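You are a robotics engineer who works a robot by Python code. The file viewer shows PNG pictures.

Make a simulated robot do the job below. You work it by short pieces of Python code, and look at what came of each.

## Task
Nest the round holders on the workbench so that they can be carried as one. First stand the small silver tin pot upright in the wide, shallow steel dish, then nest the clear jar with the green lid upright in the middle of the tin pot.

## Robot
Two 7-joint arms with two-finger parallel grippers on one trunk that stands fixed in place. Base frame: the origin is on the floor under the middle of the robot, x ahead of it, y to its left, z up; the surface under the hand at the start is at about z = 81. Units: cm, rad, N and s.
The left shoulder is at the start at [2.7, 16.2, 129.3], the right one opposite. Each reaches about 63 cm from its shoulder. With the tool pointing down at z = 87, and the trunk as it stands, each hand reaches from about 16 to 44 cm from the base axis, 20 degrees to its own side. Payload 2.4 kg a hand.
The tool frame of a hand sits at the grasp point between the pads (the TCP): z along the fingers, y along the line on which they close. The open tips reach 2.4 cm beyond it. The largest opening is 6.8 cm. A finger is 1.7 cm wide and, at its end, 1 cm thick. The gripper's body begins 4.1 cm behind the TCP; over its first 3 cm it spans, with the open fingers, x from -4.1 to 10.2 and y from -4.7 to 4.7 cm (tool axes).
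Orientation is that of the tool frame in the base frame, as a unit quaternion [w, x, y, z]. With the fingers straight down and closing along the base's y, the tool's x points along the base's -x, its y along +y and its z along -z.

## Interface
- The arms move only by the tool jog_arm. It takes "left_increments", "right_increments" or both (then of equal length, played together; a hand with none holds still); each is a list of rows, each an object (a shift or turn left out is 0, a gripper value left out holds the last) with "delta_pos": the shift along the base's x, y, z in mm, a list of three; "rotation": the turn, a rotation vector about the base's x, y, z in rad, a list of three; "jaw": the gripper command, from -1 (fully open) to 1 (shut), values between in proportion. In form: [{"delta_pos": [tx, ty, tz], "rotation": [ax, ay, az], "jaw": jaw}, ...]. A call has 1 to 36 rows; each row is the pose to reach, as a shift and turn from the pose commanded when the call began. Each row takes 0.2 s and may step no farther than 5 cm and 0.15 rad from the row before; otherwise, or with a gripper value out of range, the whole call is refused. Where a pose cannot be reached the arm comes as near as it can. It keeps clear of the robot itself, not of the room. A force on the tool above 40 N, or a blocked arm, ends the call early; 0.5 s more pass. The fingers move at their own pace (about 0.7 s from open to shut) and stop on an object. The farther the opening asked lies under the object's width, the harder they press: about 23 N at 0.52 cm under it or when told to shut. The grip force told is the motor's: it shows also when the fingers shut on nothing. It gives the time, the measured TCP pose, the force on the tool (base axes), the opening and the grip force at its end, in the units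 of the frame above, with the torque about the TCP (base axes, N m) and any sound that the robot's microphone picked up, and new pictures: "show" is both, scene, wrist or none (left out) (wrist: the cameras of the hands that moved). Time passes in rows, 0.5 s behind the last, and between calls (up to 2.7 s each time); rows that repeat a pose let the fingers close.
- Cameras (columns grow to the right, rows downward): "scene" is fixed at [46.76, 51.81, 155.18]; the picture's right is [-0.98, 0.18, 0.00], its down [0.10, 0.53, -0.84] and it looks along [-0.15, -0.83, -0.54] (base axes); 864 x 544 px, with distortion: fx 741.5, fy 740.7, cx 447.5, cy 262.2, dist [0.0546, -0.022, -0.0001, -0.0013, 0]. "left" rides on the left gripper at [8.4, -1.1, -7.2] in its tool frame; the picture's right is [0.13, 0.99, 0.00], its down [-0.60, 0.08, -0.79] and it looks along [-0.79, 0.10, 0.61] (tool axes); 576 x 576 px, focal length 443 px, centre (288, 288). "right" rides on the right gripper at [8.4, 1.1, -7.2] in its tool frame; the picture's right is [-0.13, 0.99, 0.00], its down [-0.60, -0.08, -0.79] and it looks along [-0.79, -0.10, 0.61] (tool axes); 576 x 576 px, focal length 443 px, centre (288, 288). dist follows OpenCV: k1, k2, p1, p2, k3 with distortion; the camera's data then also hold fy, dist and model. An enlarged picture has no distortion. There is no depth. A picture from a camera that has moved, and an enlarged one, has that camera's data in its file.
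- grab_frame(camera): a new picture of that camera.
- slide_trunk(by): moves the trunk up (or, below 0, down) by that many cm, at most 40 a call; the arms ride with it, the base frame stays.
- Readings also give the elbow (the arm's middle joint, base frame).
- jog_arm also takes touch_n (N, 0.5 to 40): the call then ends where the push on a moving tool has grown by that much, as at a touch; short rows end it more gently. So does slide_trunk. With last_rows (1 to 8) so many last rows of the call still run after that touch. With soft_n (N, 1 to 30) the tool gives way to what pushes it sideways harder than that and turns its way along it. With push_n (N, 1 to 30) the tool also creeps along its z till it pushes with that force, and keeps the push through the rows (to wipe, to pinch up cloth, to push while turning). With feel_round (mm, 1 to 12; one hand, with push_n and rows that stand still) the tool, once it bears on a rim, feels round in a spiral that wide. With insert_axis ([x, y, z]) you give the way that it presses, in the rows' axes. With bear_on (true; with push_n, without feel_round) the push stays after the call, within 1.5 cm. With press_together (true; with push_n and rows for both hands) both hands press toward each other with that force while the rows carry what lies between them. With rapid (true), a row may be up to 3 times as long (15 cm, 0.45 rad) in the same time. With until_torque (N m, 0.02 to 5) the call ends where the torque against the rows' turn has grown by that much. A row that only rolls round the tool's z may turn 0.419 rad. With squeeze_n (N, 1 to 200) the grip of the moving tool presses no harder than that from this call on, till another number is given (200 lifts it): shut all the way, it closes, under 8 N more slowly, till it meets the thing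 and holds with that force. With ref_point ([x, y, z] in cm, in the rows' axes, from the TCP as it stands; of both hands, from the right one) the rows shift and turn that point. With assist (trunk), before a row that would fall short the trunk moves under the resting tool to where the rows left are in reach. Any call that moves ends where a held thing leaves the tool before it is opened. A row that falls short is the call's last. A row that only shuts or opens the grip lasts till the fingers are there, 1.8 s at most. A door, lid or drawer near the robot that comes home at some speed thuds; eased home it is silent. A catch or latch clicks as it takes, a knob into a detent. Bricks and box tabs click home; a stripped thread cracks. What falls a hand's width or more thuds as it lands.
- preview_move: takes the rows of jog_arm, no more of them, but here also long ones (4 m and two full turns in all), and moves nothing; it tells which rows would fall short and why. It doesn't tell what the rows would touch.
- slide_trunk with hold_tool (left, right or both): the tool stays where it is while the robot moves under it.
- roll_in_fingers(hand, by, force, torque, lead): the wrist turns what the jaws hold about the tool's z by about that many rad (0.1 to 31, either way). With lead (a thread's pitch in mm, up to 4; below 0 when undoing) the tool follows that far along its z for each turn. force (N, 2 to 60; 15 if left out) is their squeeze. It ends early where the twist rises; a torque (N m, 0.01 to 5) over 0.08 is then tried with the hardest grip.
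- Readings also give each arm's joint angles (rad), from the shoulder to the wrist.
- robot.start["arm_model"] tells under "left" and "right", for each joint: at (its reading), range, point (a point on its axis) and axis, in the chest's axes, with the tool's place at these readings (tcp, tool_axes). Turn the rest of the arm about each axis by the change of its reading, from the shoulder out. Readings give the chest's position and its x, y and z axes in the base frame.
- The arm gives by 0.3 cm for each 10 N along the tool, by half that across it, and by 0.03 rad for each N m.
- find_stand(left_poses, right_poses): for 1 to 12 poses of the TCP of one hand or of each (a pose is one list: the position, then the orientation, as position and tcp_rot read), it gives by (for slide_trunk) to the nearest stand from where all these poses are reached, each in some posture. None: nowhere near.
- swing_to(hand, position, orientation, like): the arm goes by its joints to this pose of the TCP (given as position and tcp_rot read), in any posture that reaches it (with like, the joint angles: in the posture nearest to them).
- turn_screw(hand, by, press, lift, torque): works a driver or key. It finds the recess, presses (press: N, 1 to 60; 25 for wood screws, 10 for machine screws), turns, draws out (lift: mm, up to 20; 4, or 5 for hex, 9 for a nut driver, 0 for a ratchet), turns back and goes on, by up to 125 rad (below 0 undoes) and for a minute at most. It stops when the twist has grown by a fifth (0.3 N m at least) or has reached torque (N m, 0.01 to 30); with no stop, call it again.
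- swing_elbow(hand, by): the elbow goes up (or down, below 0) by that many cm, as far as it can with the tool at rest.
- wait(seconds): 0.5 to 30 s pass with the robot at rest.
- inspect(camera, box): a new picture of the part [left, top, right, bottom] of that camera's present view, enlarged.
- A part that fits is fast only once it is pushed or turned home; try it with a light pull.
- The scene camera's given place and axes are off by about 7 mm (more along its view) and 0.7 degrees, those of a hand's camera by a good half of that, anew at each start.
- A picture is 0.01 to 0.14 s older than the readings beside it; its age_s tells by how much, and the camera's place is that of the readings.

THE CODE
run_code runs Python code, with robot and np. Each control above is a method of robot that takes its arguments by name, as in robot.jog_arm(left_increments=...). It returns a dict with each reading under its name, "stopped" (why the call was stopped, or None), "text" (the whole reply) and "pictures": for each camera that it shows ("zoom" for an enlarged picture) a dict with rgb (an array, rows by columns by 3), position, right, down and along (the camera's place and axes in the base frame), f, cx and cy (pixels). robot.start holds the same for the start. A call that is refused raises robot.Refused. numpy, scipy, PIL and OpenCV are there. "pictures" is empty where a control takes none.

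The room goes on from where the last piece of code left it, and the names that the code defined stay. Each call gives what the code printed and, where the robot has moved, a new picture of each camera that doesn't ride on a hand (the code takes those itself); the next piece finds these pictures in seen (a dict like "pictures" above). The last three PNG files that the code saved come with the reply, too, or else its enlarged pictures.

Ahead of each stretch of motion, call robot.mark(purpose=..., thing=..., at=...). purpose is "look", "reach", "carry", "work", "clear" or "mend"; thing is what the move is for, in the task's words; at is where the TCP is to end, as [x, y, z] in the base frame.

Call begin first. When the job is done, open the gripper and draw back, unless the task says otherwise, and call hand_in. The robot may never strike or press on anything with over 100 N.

Request:
begin()

```text
The code runs in /workdir/runs/start0.
clock: 0.0
left_position: [37.98, 25.2, 113.0]
left_tcp_rot: [0.0, 0.0, 1.0, -0.001]
left_wrist_force: [0.4, 0.0, 0.3]
left_torque: [-0.01, 0.03, -0.05]
left_opening: 6.81
left_gripper_force: 0.0
left_joint angles: [1.274, 0.958, -1.079, 1.581, 1.382, -1.791, 0.555]
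left_elbow: [17.71, 34.58, 125.46]
right_position: [19.08, -26.75, 112.25]
right_tcp_rot: [-0.001, 0.0, 1.0, 0.0]
right_wrist_force: [0.5, 0.8, -0.4]
right_torque: [0.0, -0.02, 0.0]
right_opening: 6.81
right_gripper_force: 0.1
right_joint angles: [0.213, 2.098, -0.476, 2.52, 1.693, -1.007, 0.738]
right_elbow: [3.04, -37.42, 140.66]
trunk travel left (down, up): [-50.6, 34.4]
chest position: [1.06, 0.03, 129.34]
chest axes: [[0.9995, 0.0002, -0.0317], [-0.0002, 1.0, 0.0002], [0.0317, -0.0002, 0.9995]]
at 0 s; pictures: scene
```

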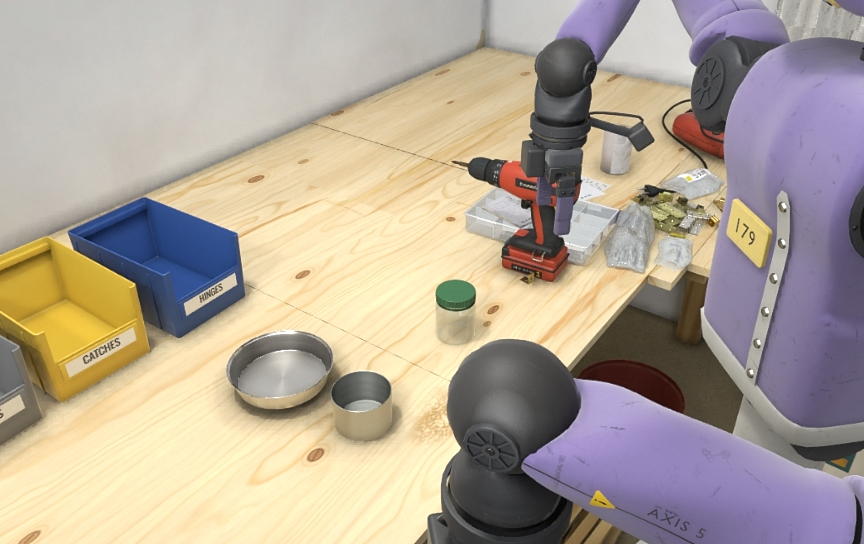

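```python
from PIL import Image
print(robot.start.keys())
print(robot.start['arm_model'])
S=robot.start['pictures']['scene']
print({k:v for k,v in S.items() if k!='rgb'})
z1=robot.inspect(camera='scene',box=[210,310,410,450])
print({k:v for k,v in z1['pictures']['zoom'].items() if k!='rgb'})
Z1=z1['pictures']['zoom']
Image.fromarray(Z1['rgb']).save('z1.png')
z2=robot.inspect(camera='scene',box=[405,265,505,355])
Z2=z2['pictures']['zoom']
Image.fromarray(Z2['rgb']).save('z2.png')
print({k:v for k,v in Z2.items() if k!='rgb'})
l=robot.grab_frame(camera='left'); L0=l['pictures']['left']
r=robot.grab_frame(camera='right'); R0=r['pictures']['right']
Image.fromarray(np.hstack([L0['rgb'],R0['rgb']])).save('w.png')
print({k:v for k,v in L0.items() if k!='rgb'})
```

```text
dict_keys(['stopped', 'text', 'clock', 'left_position', 'left_tcp_rot', 'left_wrist_force', 'left_torque', 'left_opening', 'left_gripper_force', 'left_joint angles', 'left_elbow', 'right_position', 'right_tcp_rot', 'right_wrist_force', 'right_torque', 'right_opening', 'right_gripper_force', 'right_joint angles', 'right_elbow', 'trunk travel left (down, up)', 'chest position', 'chest axes', 'pictures', 'arm_model'])
{'left': {'at': [1.27357, 0.95819, -1.07844, 1.58092, 1.38213, -1.79001, 0.55571], 'range': [[-1.15192, 2.96706], [-0.40143, 2.56563], [-2.56563, 2.56563], [0.03491, 2.51327], [-2.86234, 2.86234], [-2.00713, 2.00713], [-3.00197, 3.00197]], 'point': [[1.57, 10.14, 0.02], [1.57, 16.25, 0.02], [5.51, 22.12, -1.18], [16.9, 34.5, -3.33], [24.16, 32.99, -2.03], [36.5, 25.26, 1.66], [36.68, 25.26, -3.84]], 'axis': [[0.0, -1.0, 0.0002], [0.2897, 0.0002, 0.9571], [-0.5503, -0.8181, 0.1668], [0.1149, -0.272, -0.9554], [-0.8214, 0.5148, -0.2454], [-0.5272, -0.8496, -0.0178], [-0.0338, 0.0001, 0.9994]], 'slides':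 [False, False, False, False, False, False, False], 'tcp': [37.06, 25.26, -14.93], 'tool_axes': [[-0.9994, 0.0, -0.0338], [0.0, 1.0, -0.0001], [0.0338, -0.0001, -0.9994]]}, 'right': {'at': [0.21276, 2.09719, -0.47647, 2.5206, 1.69279, -1.00723, 0.7381], 'range': [[-1.15192, 2.96706], [-0.40143, 2.56563], [-2.56563, 2.56563], [0.03491, 2.51327], [-2.86234, 2.86234], [-2.00713, 2.00713], [-3.00197, 3.00197]], 'point': [[1.57, -10.08, 0.03], [1.56, -16.19, 0.03], [0.79, -22.4, 3.55], [1.48, -37.48, 11.25], [7.89, -35.27, 7.95], [17.53, -26.72, 0.24], [17.7, -26.72, -5.26]], 'axis': [[0.0, -1.0, 0.0002], [-0.9767, 0.0, -0.2144], [-0.1077, -0.8645, 0.4909], [0.2831, 0.4466, 0.8487], [0.6421, 0.5691, -0.5137], [0.6726, -0.7397, 0.0213], [0.0321, 0.0003, -0.9995]], 'slides': [False, False, False, False, False, False, False], 'tcp': [18.06, -26.72, -16.35], 'tool_axes': [[-0.9995, -0.0001, -0.0321], [-0.0001, 1.0, 0.0003], [0.0321, 0.0003, -0.9995]]}}
{'position': array([ 46.76,  51.81, 155.18]), 'right': array([-0.9837,  0.18  ,  0.    ]), 'down': array([ 0.0972,  0.5313, -0.8416]), 'along': array([-0.1515, -0.8278, -0.5401]), 'f': 741.5, 'cx': 447.5, 'cy': 262.2, 'fy': 740.7, 'dist': array([ 0.0546, -0.022 , -0.0001, -0.0013,  0.    ]), 'model': 'radial', 'age_s': 0.052}
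{'position': array([ 46.76,  51.81, 155.18]), 'right': array([-0.9837,  0.18  ,  0.    ]), 'down': array([ 0.0972,  0.5313, -0.8416]), 'along': array([-0.1515, -0.8278, -0.5401]), 'f': 2886.2, 'cx': 963.7, 'cy': -185.2, 'age_s': 0.052}
{'position': array([ 46.76,  51.81, 155.18]), 'right': array([-0.9837,  0.18  ,  0.    ]), 'down': array([ 0.0972,  0.5313, -0.8416]), 'along': array([-0.1515, -0.8278, -0.5401]), 'f': 4482.8, 'cx': 386.7, 'cy': -17.1, 'age_s': 0.052}
{'position': array([ 29.61,  24.19, 120.23]), 'right': array([-0.1294,  0.9916,  0.001 ]), 'down': array([0.605 , 0.0781, 0.7924]), 'along': array([ 0.7856,  0.1032, -0.61  ]), 'f': 443.0, 'cx': 288.0, 'cy': 288.0, 'age_s': 0.026}
at 0 s; pictures: z1.png, z2.png, w.png
```

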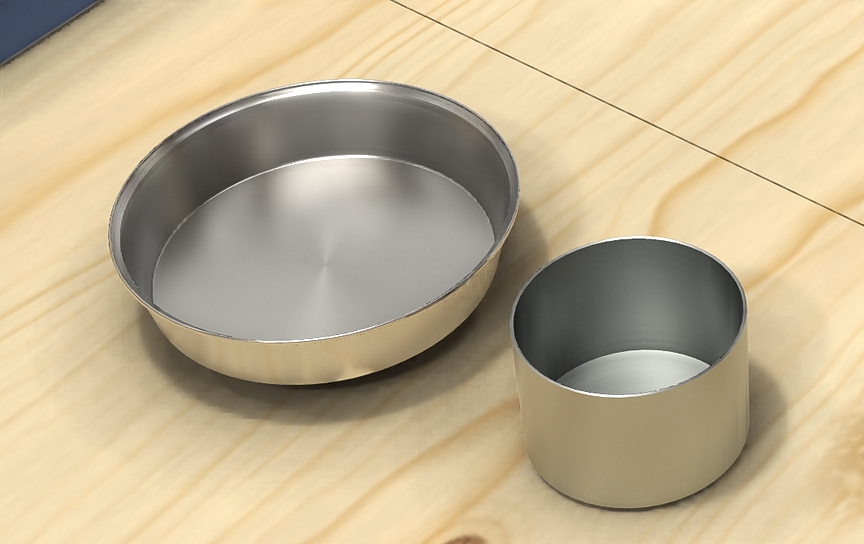

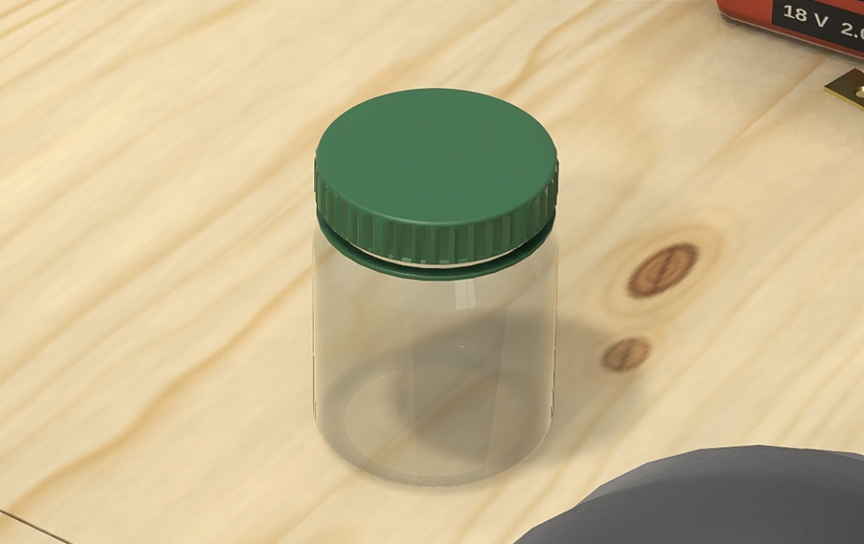

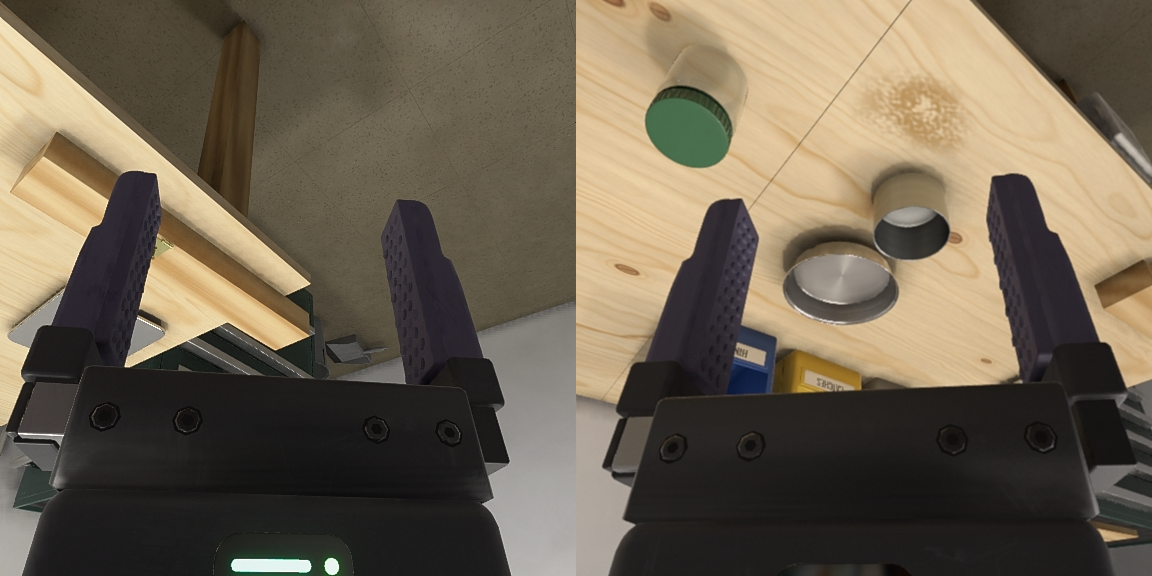

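```python
def zoom(cam,box,name):
    z=robot.inspect(camera=cam,box=box)['pictures']['zoom']
    Image.fromarray(z['rgb']).save(name)
    print(name,z['rgb'].shape,{k:v for k,v in z.items() if k!='rgb'})
    return z
RZ1=zoom('right',[195,150,385,340],'rz1.png')
RZ2=zoom('right',[50,35,190,175],'rz2.png')
def ray(c,u,v):
    d=c['along']+c['right']*(u-c['cx'])/c['f']+c['down']*(v-c['cy'])/c.get('fy',c['f'])
    return np.array(c['position']),d/np.linalg.norm(d)
def onz(c,u,v,z):
    o,d=ray(c,u,v); return o+d*(z-o[2])/d[2]
def proj(c,P):
    P=np.atleast_2d(P)-c['position']
    z=P@c['along']
    return np.stack([c['cx']+c['f']*(P@c['right'])/z,c['cy']+c.get('fy',c['f'])*(P@c['down'])/z],1)
print(onz(Z1,325,262,81),onz(Z1,636,430,81),onz(Z2,433,415,81))
```

```text
rz1.png (576, 576, 3) {'position': array([ 10.79, -25.55, 119.51]), 'right': array([ 0.1289,  0.9917, -0.0011]), 'down': array([ 0.6072, -0.078 ,  0.7907]), 'along': array([ 0.7841, -0.1027, -0.6121]), 'f': 1343.1, 'cx': 281.9, 'cy': 418.4, 'age_s': 0.039}
rz2.png (576, 576, 3) {'position': array([ 10.79, -25.55, 119.51]), 'right': array([ 0.1289,  0.9917, -0.0011]), 'down': array([ 0.6072, -0.078 ,  0.7907]), 'along': array([ 0.7841, -0.1027, -0.6121]), 'f': 1822.7, 'cx': 979.2, 'cy': 1040.9, 'age_s': 0.039}
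[ 55.74875587 -35.0718621   81.        ] [ 44.79159503 -23.96812063  81.        ] [ 28.57499047 -40.70013173  81.        ]
at 0 s; pictures: rz1.png, rz2.png
```

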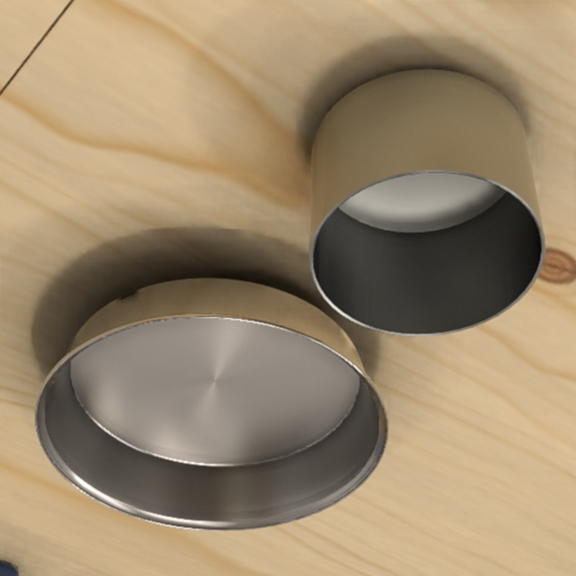

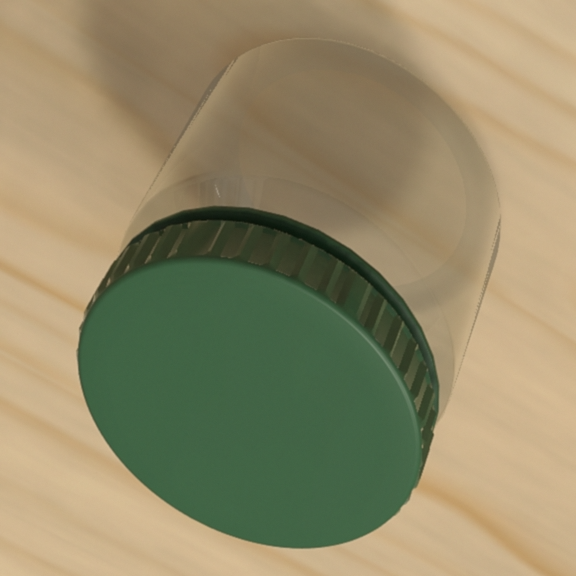

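```python
from scipy.optimize import least_squares
import cv2
def tri(obs):
    A=np.zeros((3,3));b=np.zeros(3)
    for c,u,v in obs:
        o,d=ray(c,u,v);M=np.eye(3)-np.outer(d,d);A+=M;b+=M@o
    P=np.linalg.solve(A,b)
    return P,[np.linalg.norm(np.cross(P-ray(c,u,v)[0],ray(c,u,v)[1])) for c,u,v in obs]
print('dish floor centre',tri([(Z1,326,262),(RZ1,215,381)]))
def fitc(obs,x0,z=None):
    def res(p):
        zz=p[3] if z is None else z
        return np.array([np.hypot(*(onz(c,u,v,zz)[:2]-p[:2]))-p[2] for c,pts in obs for u,v in pts])
    s=least_squares(res,x0 if z is None else x0[:3]); return s.x.round(2),np.abs(s.fun).max().round(2)
potS=[(510,322),(747,311),(640,236),(620,398),(530,366),(724,362)]
potR=[(310,261),(546,246),(432,170),(420,335),(336,207),(505,187)]
dishS=[(108,240),(520,189),(345,79),(283,343),(150,310),(499,252)]
dishR=[(35,418),(388,425),(195,314),(222,530),(72,353),(361,372)]
lidS=[(315,158),(558,158),(436,88),(436,226)]
lidR=[(78,352),(422,455),(195,258),(304,548)]
for n,a,b,x0 in [('pot',(Z1,potS),(RZ1,potR),[45,-24,4,86]),('dish',(Z1,dishS),(RZ1,dishR),[55,-35,8,84]),('lid',(Z2,lidS),(RZ2,lidR),[28,-40,3,88])]:
    f=fitc([a,b],x0);print(n,f)
    for zz in [f[0][3]-1,f[0][3],f[0][3]+1]:
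        print('  ',zz,fitc([a],x0,zz),fitc([b],x0,zz))
print('knot',tri([(Z2,662,270),(R0,84,12)]))
```

```text
dish floor centre (array([ 55.71340944, -34.31667091,  81.86069138]), [np.float64(0.1913683267231757), np.float64(0.19136832672318146)])
pot (array([ 44.88, -24.68,   4.11,  86.09]), np.float64(0.42))
   85.09 (array([ 44.62, -25.52,   4.18]), np.float64(0.06)) (array([ 46.15, -24.88,   4.23]), np.float64(0.03))
   86.09 (array([ 44.65, -24.42,   4.12]), np.float64(0.06)) (array([ 45.12, -24.9 ,   4.1 ]), np.float64(0.03))
   87.09 (array([ 44.68, -23.32,   4.06]), np.float64(0.06)) (array([ 44.09, -24.92,   3.98]), np.float64(0.03))
dish (array([ 55.79, -34.3 ,   7.55,  84.75]), np.float64(0.4))
   83.75 (array([ 55.72, -35.25,   7.67]), np.float64(0.09)) (array([ 57.29, -34.77,   7.76]), np.float64(0.09))
   84.75 (array([ 55.59, -34.04,   7.56]), np.float64(0.09)) (array([ 55.99, -34.51,   7.54]), np.float64(0.08))
   85.75 (array([ 55.46, -32.82,   7.45]), np.float64(0.09)) (array([ 54.69, -34.25,   7.33]), np.float64(0.08))
lid (array([ 28.61, -41.45,   3.11,  89.02]), np.float64(0.29))
   88.02 (array([ 28.15, -42.67,   3.17]), np.float64(0.01)) (array([ 29.45, -42.31,   3.2 ]), np.float64(0.01))
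   89.02 (array([ 28.42, -41.26,   3.12]), np.float64(0.01)) (array([ 28.85, -41.78,   3.09]), np.float64(0.01))
   90.02 (array([ 28.7 , -39.85,   3.07]), np.float64(0.01)) (array([ 28.26, -41.25,   2.99]), np.float64(0.01))
knot (array([ 22.02958513, -42.08890972,  83.86303193]), [np.float64(0.06568452872435375), np.float64(0.06568452872436115)])
at 0 s; pictures: none, as the robot has not moved
```

```python
from scipy.spatial.transform import Rotation as Rot
print('knot',tri([(Z2,625,355),(R0,84,12)]))
def q2R(q): return Rot.from_quat([q[1],q[2],q[3],q[0]])
def R2q(R):
    q=R.as_quat(); return [float(q[3]),float(q[0]),float(q[1]),float(q[2])]
RD=q2R([0,0,1,0])
def ori(yaw,tilt):
    # yaw: heading (deg) of -tool x ; tilt: fingers lean forward along the heading
    return Rot.from_euler('z',yaw,degrees=True)*Rot.from_euler('y',-tilt,degrees=True)*RD
print(ori(0,30).as_matrix().round(2))
for tilt in [0,10,20,30,40,50]:
    for yaw in [-20]:
        r=robot.find_stand(right_poses=[[55.8,-34.3,89]+R2q(ori(yaw,tilt)),[55.8,-34.3,97]+R2q(ori(yaw,tilt))])
        print(tilt,yaw,r['text'])
```

```text
knot (array([ 22.87476253, -43.48700308,  80.31891718]), [np.float64(0.2510582215737536), np.float64(0.2510582215737472)])
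[[-0.87  0.    0.5 ]
 [ 0.    1.    0.  ]
 [-0.5   0.   -0.87]]
0 -20 by: None
10 -20 by: None
20 -20 by: None
30 -20 by: None
40 -20 by: -30.0
50 -20 by: -30.0
at 0 s; pictures: scene
```

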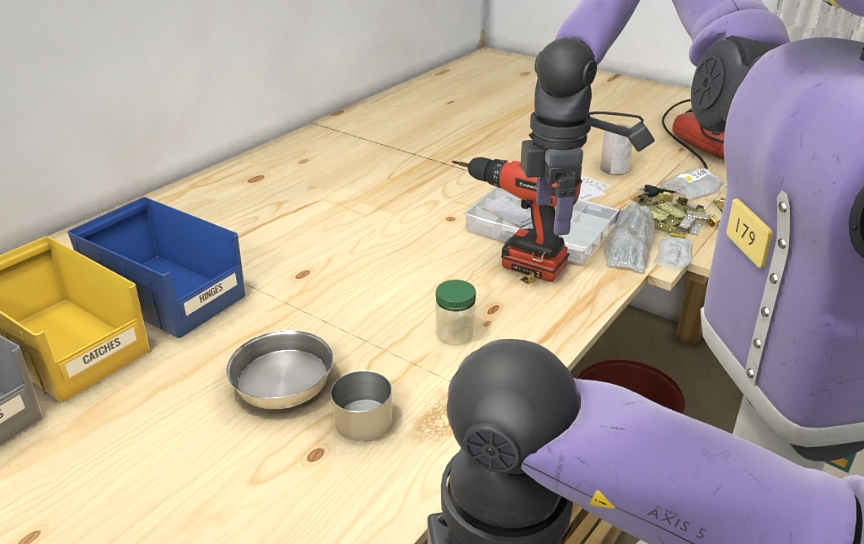

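```python
def fs(poses):
    return robot.find_stand(right_poses=[list(map(float,p))+R2q(R) for p,R in poses]).get('by')
for P in [(55.8,-34.3,89),(55.8,-34.3,96),(57.1,-30.4,86),(57.1,-30.4,91),(51.9,-33,86),(51.9,-33,91)]:
    print(P,[(t,fs([(P,ori(-19,t))])) for t in [0,20,30,35,40,45,50,60,70,80]])
def undist(c,u,v):
    K=np.array([[c['f'],0,c['cx']],[0,c['fy'],c['cy']],[0,0,1]])
    p=cv2.undistortPoints(np.array([[[u,v]]],float),K,c['dist'],P=K)[0,0];return p
for u,v in [(650,275),(570,368),(410,543),(712,272),(672,285),(535,275),(178,337),(245,297),(150,350),(60,401)]:
    print((u,v),onz(S,*undist(S,u,v),81).round(1))
for u,v in [(0,28),(310,287),(220,326),(135,365)]:
    print('L',(u,v),onz(L0,u,v,81).round(1))
for u,v in [(55,132),(310,335),(12,192),(275,350)]:
    print('Lwood',(u,v),onz(L0,u,v,83).round(1))
for u,v in [(395,0),(575,188)]:
    print('R',(u,v),onz(R0,u,v,81).round(1))
```

```text
(55.8, -34.3, 89) [(0, None), (20, None), (30, None), (35, -30.0), (40, -30.0), (45, -30.0), (50, -40.0), (60, -40.0), (70, -30.0), (80, -30.0)]
(55.8, -34.3, 96) [(0, None), (20, None), (30, None), (35, None), (40, -30.0), (45, -30.0), (50, -30.0), (60, -30.0), (70, -30.0), (80, -30.0)]
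(57.1, -30.4, 86) [(0, None), (20, None), (30, -40.0), (35, -40.0), (40, -40.0), (45, -40.0), (50, -40.0), (60, -40.0), (70, -40.0), (80, -40.0)]
(57.1, -30.4, 91) [(0, None), (20, None), (30, None), (35, -30.0), (40, -30.0), (45, -30.0), (50, -30.0), (60, -40.0), (70, -30.0), (80, -30.0)]
(51.9, -33, 86) [(0, None), (20, -30.0), (30, -30.0), (35, -40.0), (40, -40.0), (45, -30.0), (50, -30.0), (60, -30.0), (70, -30.0), (80, -30.0)]
(51.9, -33, 91) [(0, None), (20, -30.0), (30, -30.0), (35, -30.0), (40, -30.0), (45, -30.0), (50, -30.0), (60, -20.0), (70, -20.0), (80, -20.0)]
(650, 275) [ -9.1 -51.1  81. ]
(570, 368) [ 13.1 -29.4  81. ]
(410, 543) [41.1 -3.3 81. ]
(712, 272) [-20.4 -50.1  81. ]
(672, 285) [-11.6 -47.4  81. ]
(535, 275) [ 11.2 -54.8  81. ]
(178, 337) [ 72.  -47.9  81. ]
(245, 297) [ 62.2 -57.2  81. ]
(150, 350) [ 75.9 -45.4  81. ]
(60, 401) [ 86.5 -35.9  81. ]
L (0, 28) [48.4  2.8 81. ]
L (310, 287) [79.5 34.  81. ]
L (220, 326) [91.6 21.1 81. ]
L (135, 365) [107.3   5.5  81. ]
Lwood (55, 132) [56.4  5.5 83. ]
Lwood (310, 335) [89.3 35.6 83. ]
Lwood (12, 192) [64.6 -1.1 83. ]
Lwood (275, 350) [94.8 30.5 83. ]
R (395, 0) [ 25.2 -19.1  81. ]
R (575, 188) [46.3  1.6 81. ]
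at 0 s; pictures: scene
```

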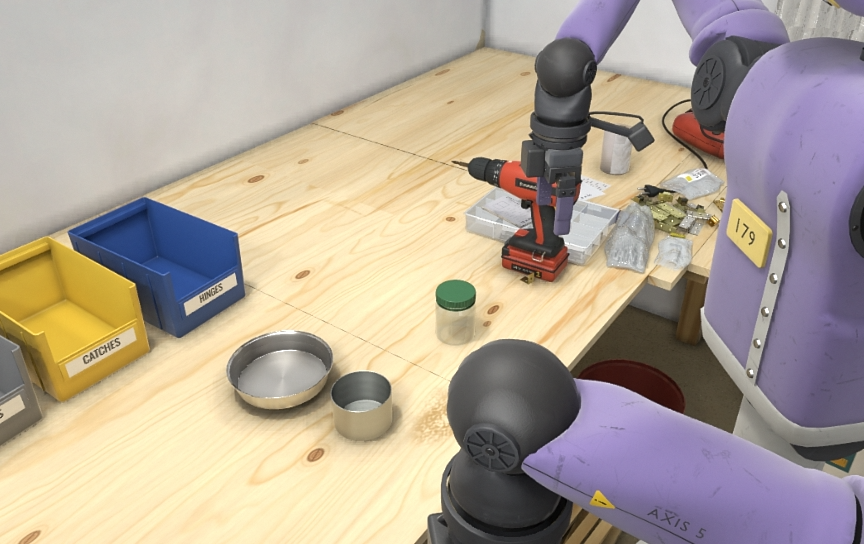

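```python
ZH=zoom('scene',[490,90,690,250],'zh.png')
ZX=zoom('right',[420,20,576,220],'zx.png')
ZL=zoom('scene',[400,400,700,544],'zl.png')
p=np.array(robot.start['right_position']);R=q2R(robot.start['right_tcp_rot'])
for t in [(0,0,0),(0,3.9,2.4),(0,-3.9,2.4),(8.4,1.1,-7.2),(10.2,1.1,-4.1),(10.2,1.1,-7.1),(4.1,0,-4.1),(-4.1,0,-4.1)]:
    print(t,proj(ZH,p+R.apply(t)).round(0))
```

```text
zh.png (544, 864, 3) {'position': array([ 46.76,  51.81, 155.18]), 'right': array([-0.9837,  0.18  ,  0.    ]), 'down': array([ 0.0972,  0.5313, -0.8416]), 'along': array([-0.1515, -0.8278, -0.5401]), 'f': 2525.2, 'cx': -51.5, 'cy': 585.3, 'age_s': 0.052}
zx.png (576, 576, 3) {'position': array([ 10.79, -25.55, 119.51]), 'right': array([ 0.1289,  0.9917, -0.0011]), 'down': array([ 0.6072, -0.078 ,  0.7907]), 'along': array([ 0.7841, -0.1027, -0.6121]), 'f': 1275.9, 'cx': -253.4, 'cy': 771.8, 'age_s': 0.039}
zl.png (544, 864, 3) {'position': array([ 46.76,  51.81, 155.18]), 'right': array([-0.9837,  0.18  ,  0.    ]), 'down': array([ 0.0972,  0.5313, -0.8416]), 'along': array([-0.1515, -0.8278, -0.5401]), 'f': 2147.4, 'cx': 137.1, 'cy': -268.9, 'age_s': 0.052}
(0, 0, 0) [[306. 359.]]
(0, 3.9, 2.4) [[333. 468.]]
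(0, -3.9, 2.4) [[271. 368.]]
(8.4, 1.1, -7.2) [[560. 170.]]
(10.2, 1.1, -4.1) [[597. 247.]]
(10.2, 1.1, -7.1) [[608. 169.]]
(4.1, 0, -4.1) [[424. 247.]]
(-4.1, 0, -4.1) [[204. 266.]]
at 0 s; pictures: zh.png, zx.png, zl.png
```

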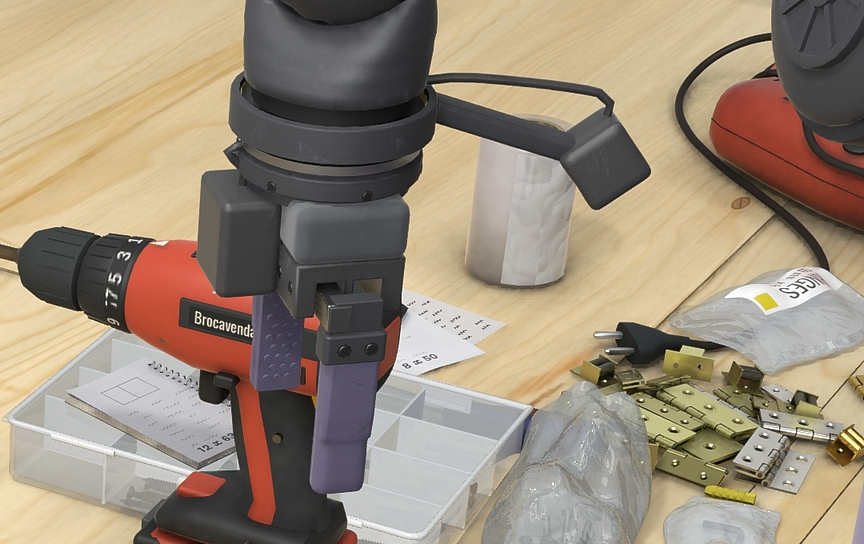

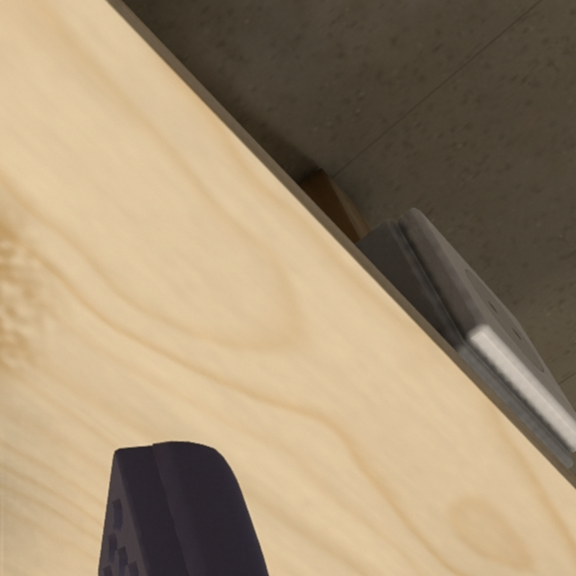

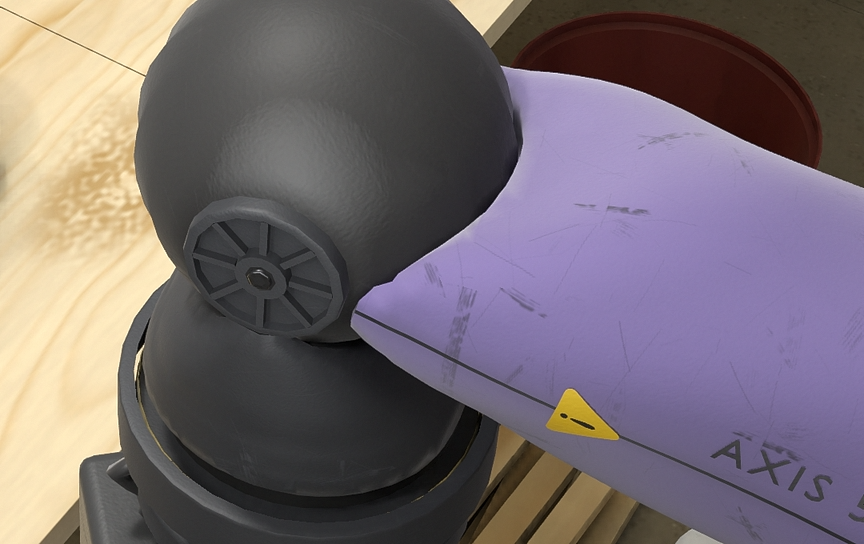

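```python
def corr(c,dp,dr):
    d=dict(c);R=Rot.from_rotvec(dr)
    d['position']=np.array(c['position'])+dp
    for k in['right','down','along']: d[k]=R.apply(c[k])
    return d
def corrh(c,Rt,dp,dr): return corr(c,Rt.apply(dp),Rt.apply(dr))
p0=np.array(robot.start['right_position']);Rt0=q2R(robot.start['right_tcp_rot'])
potBS=[(636,508),(560,493),(710,486)]
potBR=[(422,69),(350,92),(495,95)]
jarBS=[(435,486),(345,460),(525,458)]
jarBR=[(305,38),(400,62),(470,130)]
def circ(c,pts,x,y,r,z): return [np.hypot(*(onz(c,u,v,z)[:2]-[x,y]))-r for u,v in pts]
def res(p):
    s=lambda c:corr(c,p[0:3],p[3:6]); h=lambda c:corrh(c,Rt0,p[6:9],p[9:12])
    pot=p[12:16];dish=p[16:20];lid=p[20:24];zt=p[24];zf=p[25]
    r=list(p[0:3]/0.45)+list(p[3:6]/0.007)+list(p[6:9]/0.25)+list(p[9:12]/0.004)
    e=circ(s(Z1),potS,*pot)+circ(h(RZ1),potR,*pot)+circ(s(Z1),dishS,*dish)+circ(h(RZ1),dishR,*dish)+circ(s(Z2),lidS,*lid)+circ(h(RZ2),lidR,*lid)
    e+=circ(s(Z1),potBS,*pot[:3],zt)+circ(h(RZ1),potBR,*pot[:3],zt)
    e+=circ(s(Z2),jarBS,*lid[:2],p[26],zt)+circ(h(RZ2),jarBR,*lid[:2],p[26],zt)
    e+=list(onz(s(Z1),326,262,zf)[:2]-dish[:2])+list(onz(h(RZ1),215,381,zf)[:2]-dish[:2])
    e+=list((onz(s(Z2),625,355,zt)-onz(h(R0),84,12,zt))[:2])
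    r+=list(np.array(e)/0.06)
    r+=list((proj(s(ZH),p0+Rt0.apply([0,4.0,2.4]))[0]-[336,491])/4)
    r+=list((proj(s(ZH),p0+Rt0.apply([0,-3.4,2.4]))[0]-[277,390])/3)
    r.append((zt-81)/0.5)
    return np.array(r)
x0=np.r_[np.zeros(12),44.9,-24.7,4.1,86.1,55.8,-34.3,7.5,84.7,28.6,-41.4,3.1,89,81,81.5,3.1]
sol=least_squares(res,x0);X=sol.x
np.set_printoptions(suppress=True,precision=3,linewidth=150)
print(X[:6],X[6:12]);print('pot',X[12:16],'dish',X[16:20],'lid',X[20:24],'table',X[24],'floor',X[25],'jar r',X[26]);print(sol.fun.round(1))
state={'p':p0.copy(),'R':Rt0,'jaw':-1.0}
def jawv(w): return float(np.clip(1-2*w/6.81,-1,1))
def rows_to(p,R=None,n=10,jaw=None,via=None,ease=True):
    R=state['R'] if R is None else R
    rv=(R*state['R'].inv()).as_rotvec(); a=state['p']; b=np.array(p,float); rows=[]
    pts=[a]+[np.array(v,float) for v in (via or [])]+[b]
    for i in range(1,n+1):
        t=i/n; s=t*t*(3-2*t) if ease else t
        q=list(pts)
        while len(q)>1: q=[q[k]*(1-s)+q[k+1]*s for k in range(len(q)-1)]
        row={'delta_pos':[float(v) for v in (q[0]-a)*10],'rotation':[float(v) for v in rv*s]}
        if jaw is not None: row['jaw']=float(jaw)
        rows.append(row)
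    return rows
rows=rows_to([41.5,-20.5,118],ori(0,42),n=10)
print(robot.preview_move(right_increments=rows)['text'])
```

```text
[ 0.559 -0.519  0.09  -0.     0.012 -0.   ] [ 0.409  0.12  -0.111  0.002  0.001 -0.005]
pot [ 44.386 -24.715   4.076  86.441] dish [ 55.23  -34.164   7.503  85.098] lid [ 28.192 -41.388   3.078  89.646] table 81.22465454931984 floor 82.21768292725986 jar r 3.0378845894328483
[ 1.2 -1.2  0.2 -0.   1.8 -0.   1.6  0.5 -0.4  0.5  0.3 -1.2  0.4  0.4  1.2  0.2 -0.5  1.5 -0.3  1.   0.1 -0.8 -0.5 -0.1  0.4 -0.4  0.6 -0.5  1.1
  1.1 -0.8 -0.2  1.  -0.1 -0.6 -1.5  1.3  0.1  0.6  0.3 -0.7 -0.2 -0.6 -0.9 -0.2  0.4  0.9  0.  -0.4 -3.2 -0.9 -0.4 -0.3 -0.1  0.9  0.7 -0.5 -0.5
 -0.3  0.7  0.7  1.7  0.3 -0.8  0.2  0.3  0.4]
every row is in reach
at 0 s; pictures: scene
```

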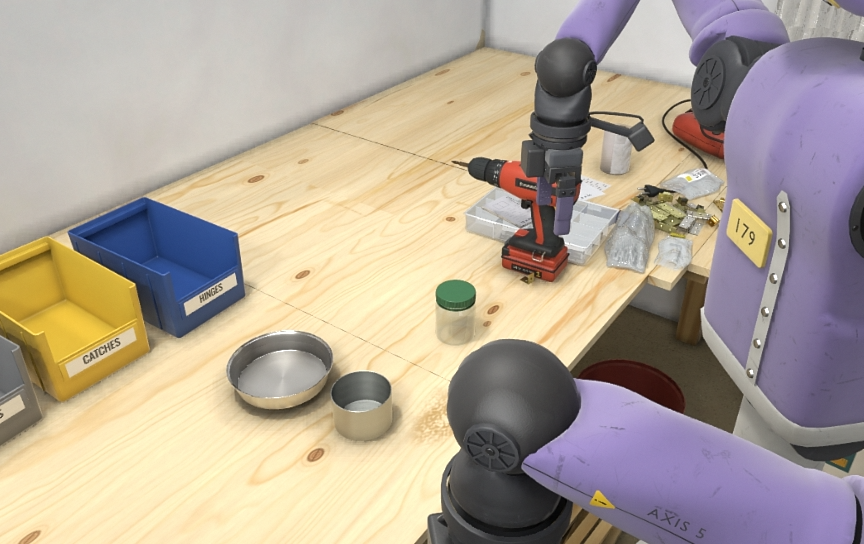

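```python
def go(p,R=None,n=10,jaw=None,via=None,ease=True,**kw):
    rows=rows_to(p,R,n,jaw,via,ease)
    r=robot.jog_arm(right_increments=rows,**kw)
    if r['stopped'] is None:
        state['p']=np.array(p,float)
        if R is not None: state['R']=R
    else:
        state['p']=np.array(r['right_position']);state['R']=q2R(r['right_tcp_rot'])
    print(r['text']);return r
robot.mark(purpose='reach',thing='small silver tin pot',at=[44.1,-20.7,86.0])
r=go([40.5,-20.7,118],ori(0,42),n=10,jaw=jawv(3.2))
```

```text
clock: 3.1
left_position: [37.99, 25.25, 112.97]
left_tcp_rot: [0.0, 0.0, 1.0, -0.001]
left_wrist_force: [-0.9, -0.6, 0.1]
left_torque: [0.0, -0.01, 0.02]
left_opening: 6.81
left_gripper_force: 0.1
left_joint angles: [1.272, 0.962, -1.077, 1.587, 1.384, -1.791, 0.559]
left_elbow: [17.71, 34.21, 125.71]
right_position: [40.31, -20.86, 117.95]
right_tcp_rot: [0.357, 0.0, 0.934, 0.0]
right_wrist_force: [1.1, -0.4, 0.2]
right_torque: [0.03, 0.0, 0.02]
right_opening: 3.21
right_gripper_force: 0.1
right_joint angles: [-0.625, 2.227, 0.487, 2.155, 1.037, -0.754, 1.41]
right_elbow: [14.09, -34.24, 140.38]
right joints allow a turn about the tool's z of: [1.745, -4.712]
trunk travel left (down, up): [-50.6, 34.4]
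chest position: [1.29, 0.08, 129.31]
chest axes: [[0.9995, 0.0, -0.0326], [0.0, 1.0, -0.0001], [0.0326, 0.0001, 0.9995]]
at 3 s; pictures: scene
```

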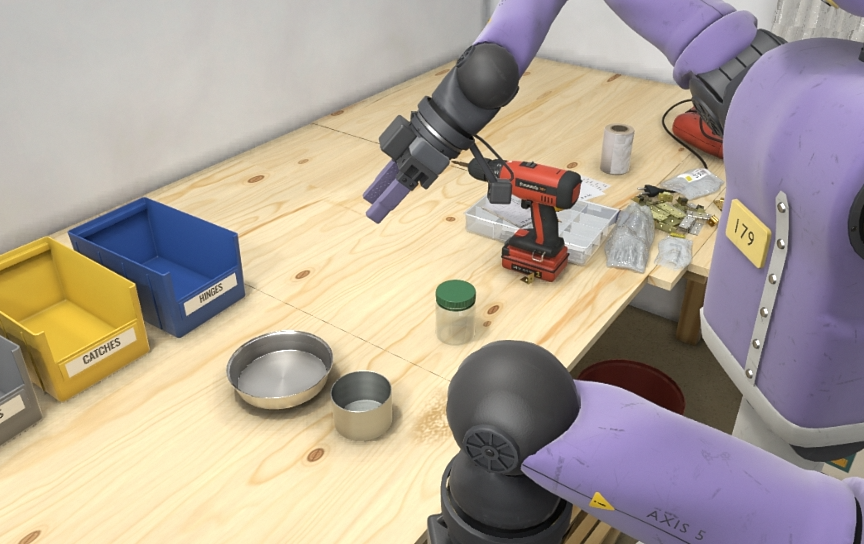

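```python
ZH1=zoom('scene',[340,130,480,240],'zh1.png'); rH1=r
r=robot.slide_trunk(by=-25);print(r['text']); rH2=r
R2=robot.grab_frame(camera='right')['pictures']['right'];Image.fromarray(R2['rgb']).save('r2.png')
ZH2=zoom('scene',[300,300,500,450],'zh2.png')
```

```text
zh1.png (544, 864, 3) {'position': array([ 46.76,  51.81, 155.18]), 'right': array([-0.984,  0.18 ,  0.   ]), 'down': array([ 0.097,  0.531, -0.842]), 'along': array([-0.151, -0.828, -0.54 ]), 'f': 3671.1, 'cx': 617.0, 'cy': 653.8, 'age_s': 0.077}
clock: 6.8
left_position: [38.01, 25.18, 88.24]
left_tcp_rot: [0.0, 0.0, 1.0, -0.001]
left_wrist_force: [0.9, 1.0, 0.4]
left_torque: [0.03, 0.0, -0.02]
left_opening: 6.81
left_gripper_force: 0.0
left_joint angles: [1.093, 0.946, -0.677, 1.763, 1.271, -1.977, 0.595]
left_elbow: [19.34, 34.64, 96.95]
right_position: [40.29, -20.76, 93.16]
right_tcp_rot: [0.357, 0.0, 0.934, 0.0]
right_wrist_force: [-0.6, -0.9, -0.7]
right_torque: [-0.04, 0.0, 0.0]
right_opening: 3.21
right_gripper_force: 0.1
right_joint angles: [-0.421, 2.14, 0.45, 2.3, 0.997, -0.838, 1.438]
right_elbow: [15.2, -35.81, 114.53]
trunk travel left (down, up): [-25.6, 59.4]
chest position: [4.12, 0.12, 104.35]
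chest axes: [[0.9892, 0.0, -0.1467], [0.0, 1.0, -0.0001], [0.1467, 0.0001, 0.9892]]
zh2.png (544, 864, 3) {'position': array([ 46.76,  51.81, 155.18]), 'right': array([-0.984,  0.18 ,  0.   ]), 'down': array([ 0.097,  0.531, -0.842]), 'along': array([-0.151, -0.828, -0.54 ]), 'f': 2695.1, 'cx': 603.7, 'cy': -137.2, 'age_s': 0.039}
at 7 s; pictures: scene, zh1.png, r2.png, zh2.png
```

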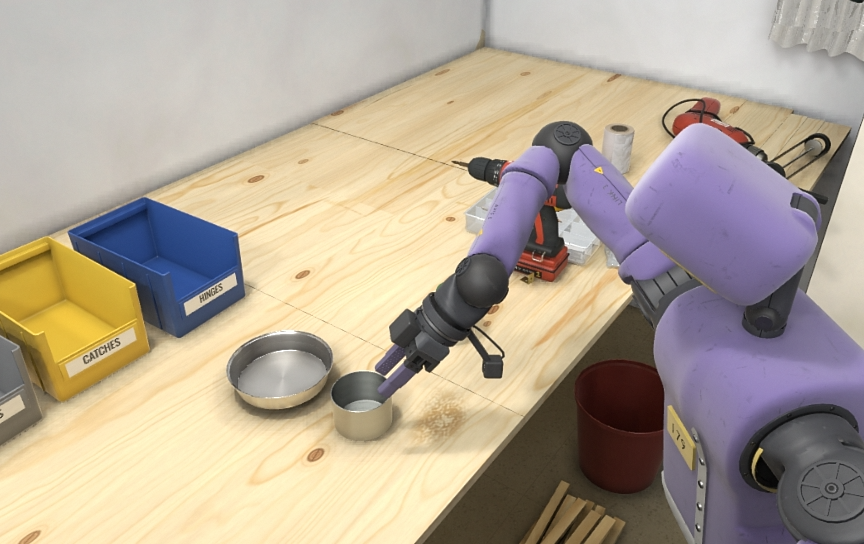

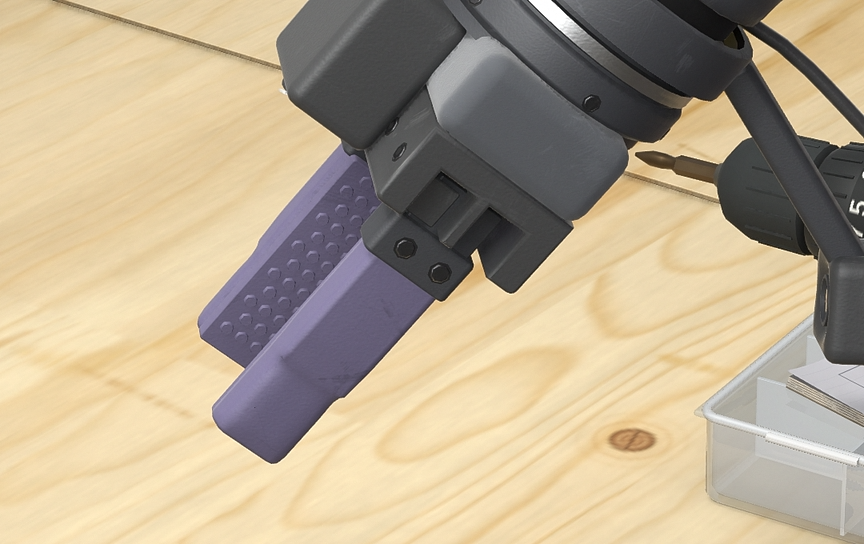

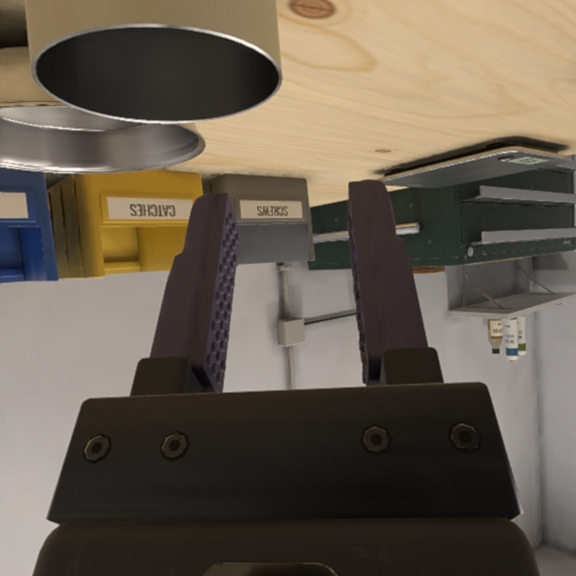

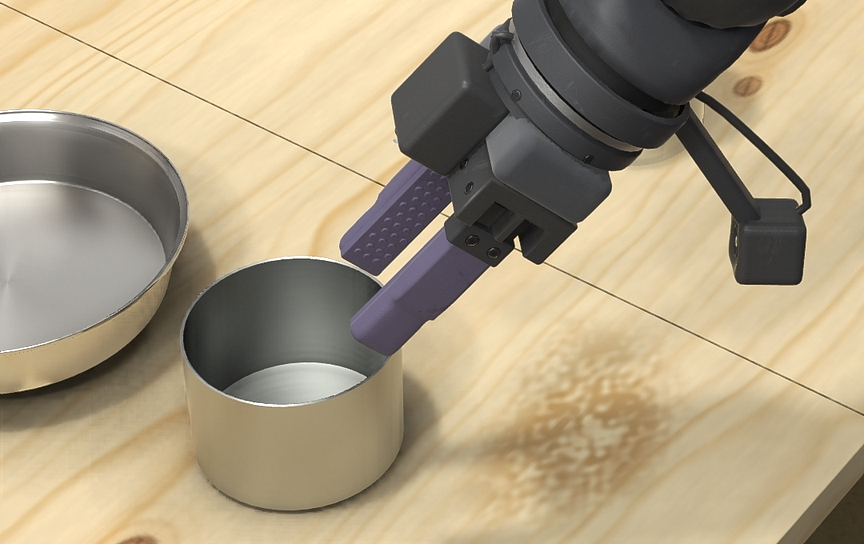

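```python
RZ3=zoom('right',[0,0,288,288],'rz3.png')
RZ4=zoom('right',[180,130,420,370],'rz4.png')
def tp(r): return np.array(r['right_position']),q2R(r['right_tcp_rot'])
p2,Rt2=tp(rH2);p1,Rt1=tp(rH1)
s=lambda c:corr(c,X[0:3],X[3:6])
for t in [(0.85,-1.6,2.4),(-0.85,-1.6,2.4),(0.85,1.6,2.4),(-0.85,1.6,2.4)]:
    print(t,proj(RZ4,p2+Rt2.apply(t)).round(0),proj(corrh(RZ4,Rt2,X[6:9],X[9:12]),p2+Rt2.apply(t)).round(0),proj(s(ZH1),p1+Rt1.apply(t)).round(0),proj(s(ZH2),p2+Rt2.apply(t)).round(0))
```

```text
rz3.png (576, 576, 3) {'position': array([ 29.27, -19.41,  92.83]), 'right': array([0.097, 0.992, 0.085]), 'down': array([-0.079, -0.077,  0.994]), 'along': array([ 0.992, -0.103,  0.071]), 'f': 886.0, 'cx': 576.0, 'cy': 576.0, 'age_s': 0.026}
rz4.png (576, 576, 3) {'position': array([ 29.27, -19.41,  92.83]), 'right': array([0.097, 0.992, 0.085]), 'down': array([-0.079, -0.077,  0.994]), 'along': array([ 0.992, -0.103,  0.071]), 'f': 1063.3, 'cx': 259.2, 'cy': 379.2, 'age_s': 0.026}
(0.85, -1.6, 2.4) [[ 88. 139.]] [[ 87. 161.]] [[272. 379.]] [[378. 273.]]
(-0.85, -1.6, 2.4) [[123. 244.]] [[119. 261.]] [[214. 338.]] [[341. 253.]]
(0.85, 1.6, 2.4) [[371. 109.]] [[360. 135.]] [[287. 447.]] [[388. 333.]]
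(-0.85, 1.6, 2.4) [[378. 221.]] [[367. 240.]] [[227. 406.]] [[351. 313.]]
at 7 s; pictures: rz3.png, rz4.png
```

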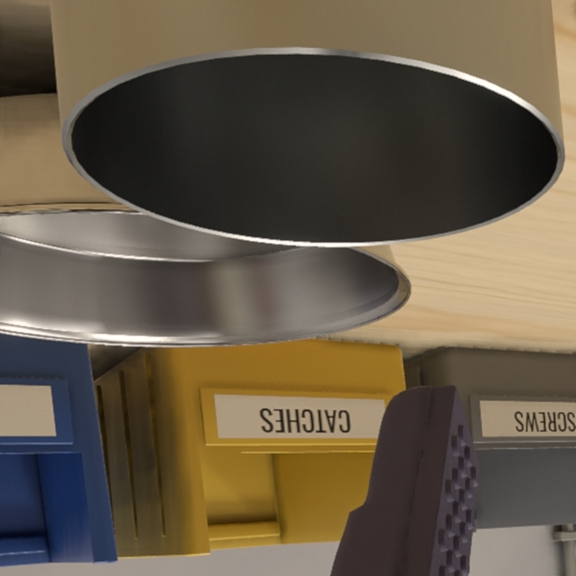

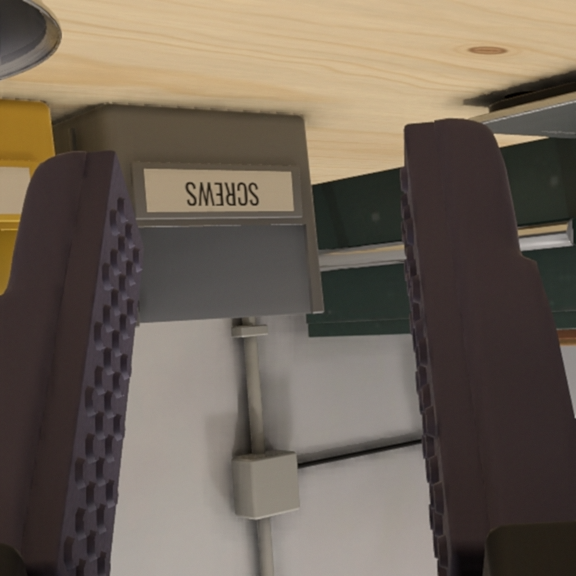

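```python
g=robot.grab_frame(camera='right');print(g['text'])
potR3=[(62,137),(565,160),(300,47),(330,247),(150,63),(480,84),(150,216),(480,226)]
dishR3=[(411,289),(160,346),(30,204),(300,337),(20,335)]
def res(p):
    s=lambda c:corr(c,p[0:3],p[3:6]); h=lambda c,Rt=Rt0:corrh(c,Rt,p[6:9],p[9:12])
    pot=p[12:16];dish=p[16:20];lid=p[20:24];zt=p[24];zf=p[25]
    r=list(p[0:3]/0.5)+list(p[3:6]/0.008)+list(p[6:9]/0.3)+list(p[9:12]/0.005)
    e=circ(s(Z1),potS,*pot)+circ(h(RZ1),potR,*pot)+circ(s(Z1),dishS,*dish)+circ(h(RZ1),dishR,*dish)+circ(s(Z2),lidS,*lid)+circ(h(RZ2),lidR,*lid)
    e+=circ(s(Z1),potBS,*pot[:2],p[27],zt)+circ(h(RZ1),potBR,*pot[:2],p[27],zt)
    e+=circ(s(Z2),jarBS,*lid[:2],p[26],zt)+circ(h(RZ2),jarBR,*lid[:2],p[26],zt)
    e+=list(onz(s(Z1),326,262,zf)[:2]-dish[:2])+list(onz(h(RZ1),215,381,zf)[:2]-dish[:2])
    e+=list((onz(s(Z2),625,355,zt)-onz(h(R0),84,12,zt))[:2])
    e+=list(np.array(circ(h(RZ3,Rt2),potR3,*pot))*1.5)+circ(h(RZ3,Rt2),dishR3,*dish)
    r+=list(np.array(e)/0.06)
    r+=list((proj(s(ZH),p0+Rt0.apply([0,4.0,2.4]))[0]-[336,491])/5)
    r+=list((proj(s(ZH),p0+Rt0.apply([0,-3.4,2.4]))[0]-[277,390])/4)
    r+=list((proj(s(ZH1),p1+Rt1.apply([-0.8,-1.6,2.4]))[0]-[200,336])/10)
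    r+=list((proj(s(ZH2),p2+Rt2.apply([0,-1.6,2.4]))[0]-[359,267])/3)
    r+=list((proj(h(RZ4,Rt2),p2+Rt2.apply([0.85,-1.6,2.4]))[0]-[115,151])/[4,8])
    r+=list((proj(h(RZ4,Rt2),p2+Rt2.apply([0.85,1.6,2.4]))[0]-[404,125])/[4,8])
    r.append((zt-81)/0.5)
    for f in extra: r+=list(f(p,s,h))
    return np.array(r)
extra=[]
print('tcp from cam', RZ3['position']-Rt2.apply(Rt0.inv().apply(R0['position']-p0)))
p2=RZ3['position']-Rt2.apply(Rt0.inv().apply(R0['position']-p0))
sol=least_squares(res,np.r_[X[:27],4.0]);X=sol.x
def rep():
    print(X[:6],X[6:12]);print('pot',X[12:16],'dish',X[16:20],'lid',X[20:24],'table',X[24],'floor',X[25],'jar r',X[26],X[27:]);print(sol.fun.round(1))
rep()
```

```text
taken
tcp from cam [ 40.289 -20.61   92.972]
[-0.002 -0.83   0.086  0.002  0.013  0.006] [ 0.514 -0.182 -0.156  0.002  0.005 -0.01 ]
pot [ 44.205 -24.83    4.075  86.317] dish [ 55.128 -34.246   7.52   84.858] lid [ 28.13  -41.685   3.084  89.402] table 80.8750789538913 floor 81.98402166591733 jar r 2.9923690560306757 [3.928]
[-0.  -1.7  0.2  0.3  1.6  0.7  1.7 -0.6 -0.5  0.4  1.1 -2.   0.7  0.   0.2  0.7  0.1  1.6  0.1  0.8  0.5 -1.6  0.   0.1  0.1 -0.7  0.2 -1.3  0.6
  0.6 -0.6 -0.4  0.  -0.3 -1.  -2.   1.1  0.1 -0.   0.4 -0.4 -0.  -1.2  0.  -0.7  1.   0.8  0.4  0.5 -2.  -1.7 -0.8 -0.2  0.5  1.1  1.  -0.5 -0.5
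 -0.3  0.5  0.2  1.4 -0.6  0.6  0.2  1.1  1.1 -2.9 -1.1 -0.6  1.4  1.7  2.7  0.  -0.9  0.1 -0.4  0.2  0.3  0.9  0.1 -1.   0.7  1.8 -0.2 -2.1 -0.1
 -0.2]
at 7 s; pictures: none, as the robot has not moved
```

```python
state['p']=np.array([40.3,-20.7,93.0])
robot.mark(purpose='reach',thing='small silver tin pot',at=[43.85,-20.8,85.8])
r=go([43.85,-20.8,85.8],n=7,via=[[43.3,-20.8,90]])
R3=robot.grab_frame(camera='right')['pictures']['right'];Image.fromarray(R3['rgb']).save('r3.png')
ZH3=zoom('scene',[300,320,500,470],'zh3.png')
```

```text
clock: 8.4
left_position: [38.22, 25.28, 88.18]
left_tcp_rot: [0.0, 0.0, 1.0, -0.001]
left_wrist_force: [1.2, -0.4, -0.5]
left_torque: [0.02, 0.0, 0.0]
left_opening: 6.81
left_gripper_force: 0.2
left_joint angles: [1.093, 0.946, -0.677, 1.765, 1.271, -1.976, 0.595]
left_elbow: [19.07, 34.73, 96.62]
right_position: [43.83, -20.88, 85.74]
right_tcp_rot: [0.357, 0.0, 0.934, 0.0]
right_wrist_force: [-0.4, 0.2, 0.9]
right_torque: [0.01, 0.01, -0.01]
right_opening: 3.21
right_gripper_force: 0.0
right_joint angles: [-0.833, 2.229, 0.548, 2.091, 0.681, -0.737, 1.644]
right_elbow: [19.54, -34.39, 110.76]
right joints allow a turn about the tool's z of: [1.571, -5.061]
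trunk travel left (down, up): [-25.6, 59.4]
chest position: [4.04, 0.12, 104.33]
chest axes: [[0.9891, 0.0, -0.1474], [0.0, 1.0, -0.0001], [0.1474, 0.0001, 0.9891]]
zh3.png (544, 864, 3) {'position': array([ 46.76,  51.81, 155.18]), 'right': array([-0.984,  0.18 ,  0.   ]), 'down': array([ 0.097,  0.531, -0.842]), 'along': array([-0.151, -0.828, -0.54 ]), 'f': 2698.1, 'cx': 603.9, 'cy': -210.1, 'age_s': 0.083}
at 8 s; pictures: scene, r3.png, zh3.png
```

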